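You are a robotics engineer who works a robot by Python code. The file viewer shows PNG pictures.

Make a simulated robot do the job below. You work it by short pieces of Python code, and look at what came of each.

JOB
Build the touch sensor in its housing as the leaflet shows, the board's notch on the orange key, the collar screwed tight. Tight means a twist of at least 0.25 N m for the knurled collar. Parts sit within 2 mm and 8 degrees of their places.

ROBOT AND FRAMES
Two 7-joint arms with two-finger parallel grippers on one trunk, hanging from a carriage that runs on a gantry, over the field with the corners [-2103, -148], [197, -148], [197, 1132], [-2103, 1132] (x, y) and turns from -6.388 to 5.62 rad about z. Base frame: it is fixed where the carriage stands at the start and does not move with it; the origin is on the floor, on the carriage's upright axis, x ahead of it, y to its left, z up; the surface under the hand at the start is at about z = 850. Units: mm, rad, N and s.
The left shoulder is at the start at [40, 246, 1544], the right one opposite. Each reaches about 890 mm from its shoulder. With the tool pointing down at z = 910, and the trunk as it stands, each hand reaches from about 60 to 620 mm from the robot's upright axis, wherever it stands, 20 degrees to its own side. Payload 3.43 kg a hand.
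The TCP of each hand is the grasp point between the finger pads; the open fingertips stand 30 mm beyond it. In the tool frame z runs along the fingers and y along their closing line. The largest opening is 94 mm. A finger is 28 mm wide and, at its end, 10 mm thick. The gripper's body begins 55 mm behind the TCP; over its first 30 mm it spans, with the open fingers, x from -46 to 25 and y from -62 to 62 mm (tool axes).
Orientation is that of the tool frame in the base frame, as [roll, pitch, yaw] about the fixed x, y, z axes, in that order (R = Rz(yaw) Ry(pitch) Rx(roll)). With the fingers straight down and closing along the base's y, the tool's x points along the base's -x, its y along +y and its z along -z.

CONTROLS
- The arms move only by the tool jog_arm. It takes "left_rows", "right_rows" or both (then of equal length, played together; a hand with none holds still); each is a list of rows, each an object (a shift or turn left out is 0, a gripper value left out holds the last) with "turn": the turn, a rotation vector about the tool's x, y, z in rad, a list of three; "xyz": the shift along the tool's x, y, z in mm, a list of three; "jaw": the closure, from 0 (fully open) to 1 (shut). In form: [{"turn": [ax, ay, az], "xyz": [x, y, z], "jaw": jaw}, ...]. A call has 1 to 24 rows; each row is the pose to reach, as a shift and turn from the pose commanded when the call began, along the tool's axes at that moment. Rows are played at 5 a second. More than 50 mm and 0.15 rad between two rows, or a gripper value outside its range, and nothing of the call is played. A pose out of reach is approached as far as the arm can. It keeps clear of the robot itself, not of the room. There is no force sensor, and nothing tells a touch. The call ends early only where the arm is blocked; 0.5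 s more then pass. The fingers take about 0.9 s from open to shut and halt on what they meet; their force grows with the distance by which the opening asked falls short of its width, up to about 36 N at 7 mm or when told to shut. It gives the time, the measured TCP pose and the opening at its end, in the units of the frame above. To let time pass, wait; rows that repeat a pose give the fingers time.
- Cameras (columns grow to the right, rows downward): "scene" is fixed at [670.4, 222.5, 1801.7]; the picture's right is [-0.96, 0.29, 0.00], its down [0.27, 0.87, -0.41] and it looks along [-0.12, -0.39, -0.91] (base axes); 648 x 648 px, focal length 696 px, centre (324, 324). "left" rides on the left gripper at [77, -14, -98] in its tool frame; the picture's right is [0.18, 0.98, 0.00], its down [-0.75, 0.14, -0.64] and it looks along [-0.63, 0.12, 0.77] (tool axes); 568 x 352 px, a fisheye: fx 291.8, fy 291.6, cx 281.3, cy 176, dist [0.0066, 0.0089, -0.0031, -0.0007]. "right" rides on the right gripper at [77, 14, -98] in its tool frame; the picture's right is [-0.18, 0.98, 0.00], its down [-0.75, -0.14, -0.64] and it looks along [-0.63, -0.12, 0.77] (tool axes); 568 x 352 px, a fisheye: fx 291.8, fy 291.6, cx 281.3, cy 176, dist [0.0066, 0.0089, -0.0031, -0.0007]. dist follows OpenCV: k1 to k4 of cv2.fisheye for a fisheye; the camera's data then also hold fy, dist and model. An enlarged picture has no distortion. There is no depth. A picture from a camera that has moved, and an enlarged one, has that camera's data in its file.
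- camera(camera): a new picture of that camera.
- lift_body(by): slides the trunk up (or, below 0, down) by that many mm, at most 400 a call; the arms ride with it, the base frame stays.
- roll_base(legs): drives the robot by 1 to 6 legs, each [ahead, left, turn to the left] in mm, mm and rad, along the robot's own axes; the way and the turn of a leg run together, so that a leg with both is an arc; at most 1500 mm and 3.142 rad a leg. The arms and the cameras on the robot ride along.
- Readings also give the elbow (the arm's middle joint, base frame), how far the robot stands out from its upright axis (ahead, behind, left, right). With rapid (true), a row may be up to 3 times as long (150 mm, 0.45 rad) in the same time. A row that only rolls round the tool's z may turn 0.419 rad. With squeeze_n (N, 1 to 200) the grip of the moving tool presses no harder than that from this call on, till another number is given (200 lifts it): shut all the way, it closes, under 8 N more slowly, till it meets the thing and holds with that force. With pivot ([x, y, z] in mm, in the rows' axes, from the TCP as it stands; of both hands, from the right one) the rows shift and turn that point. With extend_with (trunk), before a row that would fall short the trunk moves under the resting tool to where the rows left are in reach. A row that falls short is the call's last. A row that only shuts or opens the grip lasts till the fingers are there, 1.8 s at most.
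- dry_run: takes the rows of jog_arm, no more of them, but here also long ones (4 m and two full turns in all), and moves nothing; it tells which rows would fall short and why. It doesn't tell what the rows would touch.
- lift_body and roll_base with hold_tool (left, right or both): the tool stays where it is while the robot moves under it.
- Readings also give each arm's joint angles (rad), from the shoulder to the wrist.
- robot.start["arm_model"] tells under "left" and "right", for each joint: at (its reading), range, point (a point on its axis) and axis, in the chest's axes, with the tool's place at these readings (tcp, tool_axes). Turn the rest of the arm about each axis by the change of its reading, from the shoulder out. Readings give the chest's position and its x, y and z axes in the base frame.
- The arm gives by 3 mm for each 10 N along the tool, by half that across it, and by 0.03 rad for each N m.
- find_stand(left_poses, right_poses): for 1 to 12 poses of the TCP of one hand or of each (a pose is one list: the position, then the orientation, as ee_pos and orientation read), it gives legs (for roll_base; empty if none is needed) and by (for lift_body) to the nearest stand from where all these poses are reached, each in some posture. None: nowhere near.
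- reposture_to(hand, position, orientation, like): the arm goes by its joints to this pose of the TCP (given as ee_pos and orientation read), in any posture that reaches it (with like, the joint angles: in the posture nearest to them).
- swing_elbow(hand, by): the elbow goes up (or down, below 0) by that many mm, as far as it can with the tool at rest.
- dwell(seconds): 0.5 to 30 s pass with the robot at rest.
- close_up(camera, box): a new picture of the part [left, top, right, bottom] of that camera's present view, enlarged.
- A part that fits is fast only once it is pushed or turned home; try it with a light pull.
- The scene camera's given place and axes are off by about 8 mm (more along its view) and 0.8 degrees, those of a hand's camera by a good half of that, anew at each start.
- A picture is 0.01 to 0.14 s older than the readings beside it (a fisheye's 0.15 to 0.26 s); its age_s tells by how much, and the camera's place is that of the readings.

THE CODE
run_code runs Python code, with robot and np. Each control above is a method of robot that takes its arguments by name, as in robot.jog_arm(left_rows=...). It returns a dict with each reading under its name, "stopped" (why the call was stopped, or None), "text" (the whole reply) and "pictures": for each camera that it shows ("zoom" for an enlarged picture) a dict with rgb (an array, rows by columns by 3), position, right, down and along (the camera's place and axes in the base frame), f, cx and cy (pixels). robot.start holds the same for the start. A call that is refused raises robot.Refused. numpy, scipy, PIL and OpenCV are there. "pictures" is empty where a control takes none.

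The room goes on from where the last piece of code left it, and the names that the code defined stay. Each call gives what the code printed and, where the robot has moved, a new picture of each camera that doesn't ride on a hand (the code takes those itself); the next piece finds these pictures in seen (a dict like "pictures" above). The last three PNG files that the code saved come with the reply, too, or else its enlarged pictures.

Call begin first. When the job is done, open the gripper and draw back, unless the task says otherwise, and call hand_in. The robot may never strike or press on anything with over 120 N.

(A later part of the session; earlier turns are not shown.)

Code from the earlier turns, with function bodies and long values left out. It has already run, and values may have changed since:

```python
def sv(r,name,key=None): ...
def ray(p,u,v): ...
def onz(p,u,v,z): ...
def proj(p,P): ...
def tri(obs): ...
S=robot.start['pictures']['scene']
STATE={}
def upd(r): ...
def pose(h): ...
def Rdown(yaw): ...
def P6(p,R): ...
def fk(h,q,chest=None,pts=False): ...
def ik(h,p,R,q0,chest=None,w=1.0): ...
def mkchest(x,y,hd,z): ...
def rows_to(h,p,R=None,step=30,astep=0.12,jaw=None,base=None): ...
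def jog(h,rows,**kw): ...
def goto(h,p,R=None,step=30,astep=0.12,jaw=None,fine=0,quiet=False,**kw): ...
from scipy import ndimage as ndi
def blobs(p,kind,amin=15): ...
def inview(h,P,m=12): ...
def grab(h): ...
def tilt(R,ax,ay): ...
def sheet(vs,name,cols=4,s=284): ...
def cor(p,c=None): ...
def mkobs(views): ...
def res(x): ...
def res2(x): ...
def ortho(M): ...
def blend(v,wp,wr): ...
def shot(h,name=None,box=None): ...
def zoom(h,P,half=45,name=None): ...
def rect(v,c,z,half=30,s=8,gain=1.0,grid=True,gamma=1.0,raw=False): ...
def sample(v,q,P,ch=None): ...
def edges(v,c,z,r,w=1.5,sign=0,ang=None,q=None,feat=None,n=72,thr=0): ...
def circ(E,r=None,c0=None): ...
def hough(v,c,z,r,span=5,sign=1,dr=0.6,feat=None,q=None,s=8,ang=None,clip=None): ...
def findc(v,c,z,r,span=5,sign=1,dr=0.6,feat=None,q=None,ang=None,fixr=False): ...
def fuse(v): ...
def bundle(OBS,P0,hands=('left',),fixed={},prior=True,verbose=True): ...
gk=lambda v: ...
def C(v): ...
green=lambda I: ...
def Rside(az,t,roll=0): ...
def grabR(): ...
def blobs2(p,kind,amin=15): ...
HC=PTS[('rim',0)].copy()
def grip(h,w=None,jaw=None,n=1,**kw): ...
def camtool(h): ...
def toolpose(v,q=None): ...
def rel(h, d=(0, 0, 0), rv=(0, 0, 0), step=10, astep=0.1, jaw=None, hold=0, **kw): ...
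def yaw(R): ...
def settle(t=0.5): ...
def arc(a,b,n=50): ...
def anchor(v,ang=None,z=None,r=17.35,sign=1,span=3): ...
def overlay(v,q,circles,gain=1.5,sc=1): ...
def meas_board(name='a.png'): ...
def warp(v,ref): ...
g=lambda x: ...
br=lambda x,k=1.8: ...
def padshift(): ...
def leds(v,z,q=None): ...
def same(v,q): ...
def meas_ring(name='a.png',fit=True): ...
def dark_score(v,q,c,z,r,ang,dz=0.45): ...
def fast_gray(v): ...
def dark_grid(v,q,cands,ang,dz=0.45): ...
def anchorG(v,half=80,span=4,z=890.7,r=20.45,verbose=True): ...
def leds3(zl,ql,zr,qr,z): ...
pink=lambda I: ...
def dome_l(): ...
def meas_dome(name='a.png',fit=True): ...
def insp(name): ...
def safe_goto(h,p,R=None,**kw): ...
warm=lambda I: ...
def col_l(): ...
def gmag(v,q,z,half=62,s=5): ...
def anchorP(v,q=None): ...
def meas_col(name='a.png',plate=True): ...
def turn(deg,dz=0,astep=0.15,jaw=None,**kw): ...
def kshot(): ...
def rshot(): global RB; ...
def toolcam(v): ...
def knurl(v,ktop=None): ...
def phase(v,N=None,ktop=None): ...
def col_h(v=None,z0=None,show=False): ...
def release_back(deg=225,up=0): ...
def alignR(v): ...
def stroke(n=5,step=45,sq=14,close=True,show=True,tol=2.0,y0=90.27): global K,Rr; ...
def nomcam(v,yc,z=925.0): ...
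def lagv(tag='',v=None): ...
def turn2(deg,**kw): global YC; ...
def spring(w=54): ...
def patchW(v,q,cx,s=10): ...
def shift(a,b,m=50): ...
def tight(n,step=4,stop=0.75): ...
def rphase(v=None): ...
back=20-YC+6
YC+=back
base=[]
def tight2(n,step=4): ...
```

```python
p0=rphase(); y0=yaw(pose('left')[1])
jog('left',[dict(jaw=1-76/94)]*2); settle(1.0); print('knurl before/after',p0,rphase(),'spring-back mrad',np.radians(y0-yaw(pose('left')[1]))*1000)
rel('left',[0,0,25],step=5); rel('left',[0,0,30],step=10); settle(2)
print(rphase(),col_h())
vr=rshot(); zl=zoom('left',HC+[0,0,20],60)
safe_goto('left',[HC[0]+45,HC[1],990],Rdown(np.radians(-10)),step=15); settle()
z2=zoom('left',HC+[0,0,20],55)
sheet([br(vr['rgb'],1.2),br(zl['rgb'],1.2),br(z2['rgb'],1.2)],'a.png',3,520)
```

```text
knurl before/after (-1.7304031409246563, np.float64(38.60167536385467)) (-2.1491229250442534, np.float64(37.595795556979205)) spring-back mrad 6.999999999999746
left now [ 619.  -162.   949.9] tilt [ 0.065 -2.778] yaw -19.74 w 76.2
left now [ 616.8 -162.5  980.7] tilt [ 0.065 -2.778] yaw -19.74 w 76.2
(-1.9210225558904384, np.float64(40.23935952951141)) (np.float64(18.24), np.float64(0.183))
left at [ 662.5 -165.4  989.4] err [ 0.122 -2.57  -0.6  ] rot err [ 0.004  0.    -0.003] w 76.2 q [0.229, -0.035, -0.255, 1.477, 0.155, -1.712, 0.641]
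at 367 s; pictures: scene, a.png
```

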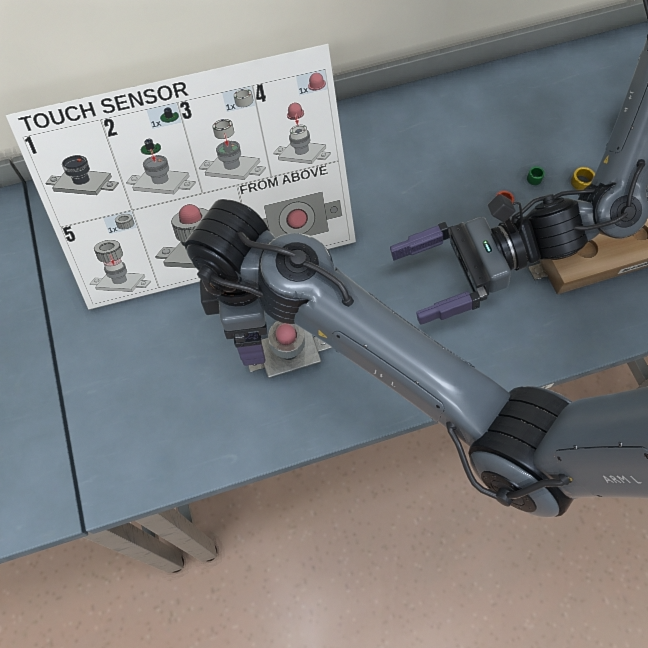

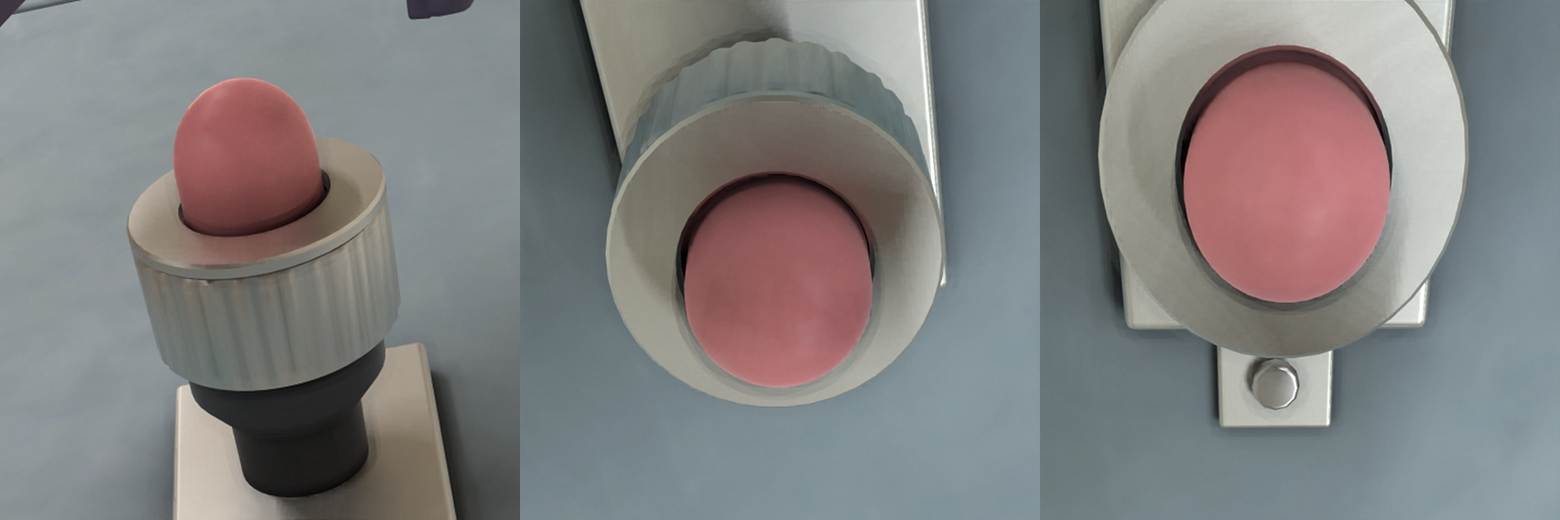

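```python
safe_goto('left',[690,40,1020],Rdown(np.radians(10)),step=20,jaw=0.0)
safe_goto('right',[330,-200,1050],Rside(0,0.25),step=20); settle(3)
sc=shot('scene'); z=shot('scene',None,[235,290,343,398])
sheet([S['rgb'],sc['rgb'],z['rgb']],'a.png',3,560)
print(STATE['left_width'],STATE['right_width'])
```

```text
left at [ 688.9   43.2 1021.1] err [-1.1  3.2  1.1] rot err [-0.002 -0.     0.003] w 94.1 q [-0.113, 0.04, 0.134, 1.95, 0.204, -1.847, 0.567]
right at [ 332.3 -202.2 1048.1] err [ 2.3 -2.2 -1.9] rot err [ 0.001 -0.001 -0.002] w 93.7 q [0.415, 0.934, -1.976, 2.059, 0.997, -0.061, -2.662]
94.1 93.7
at 374 s; pictures: scene, a.png
```

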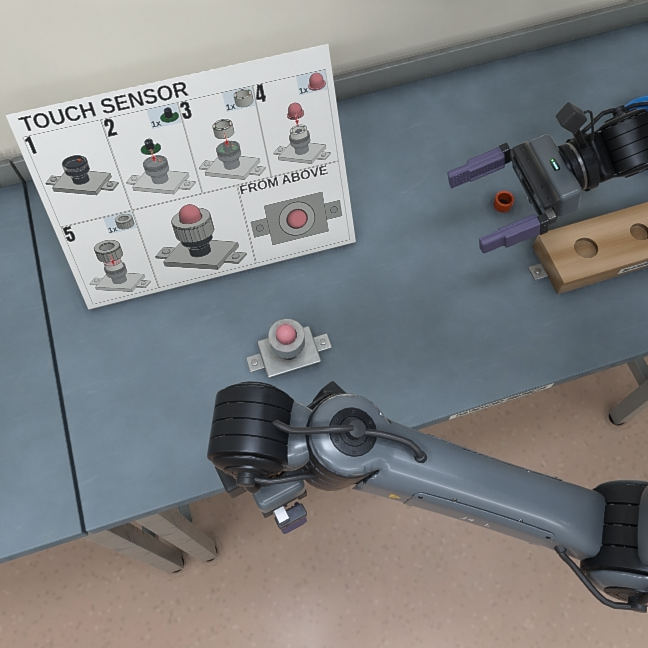

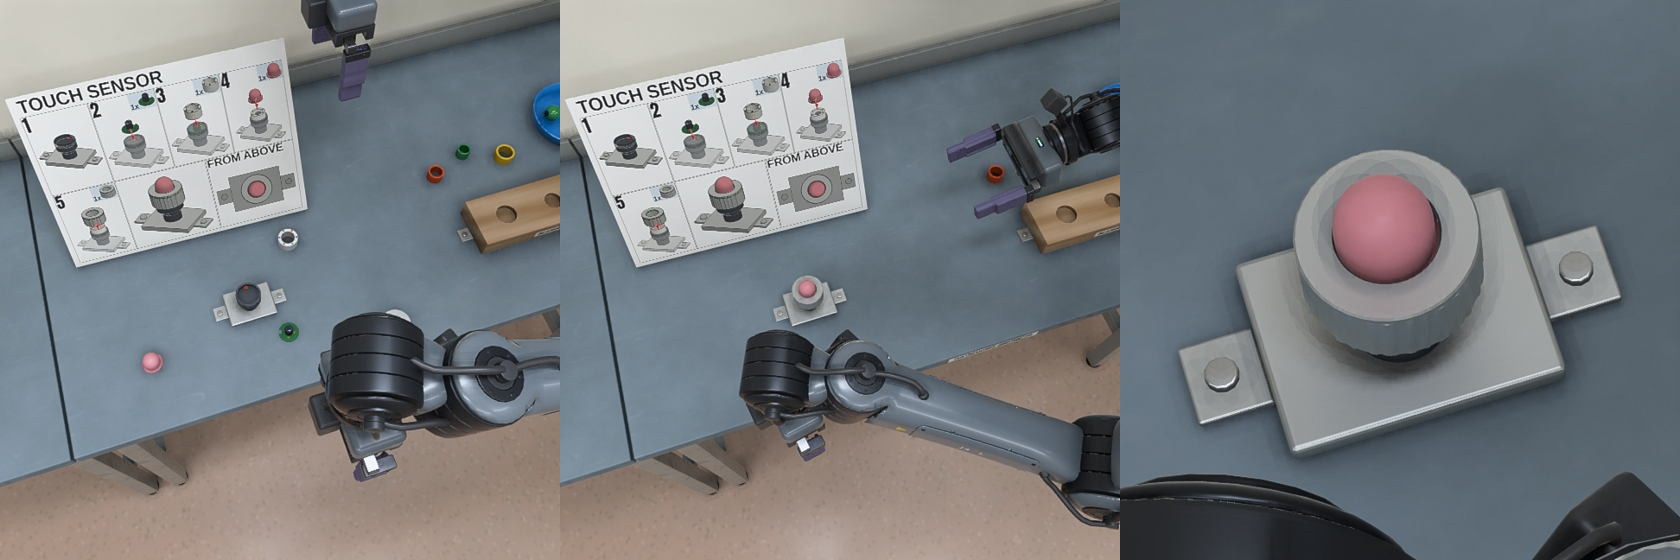

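Request:
hand_in()

```text
Handed in.
```

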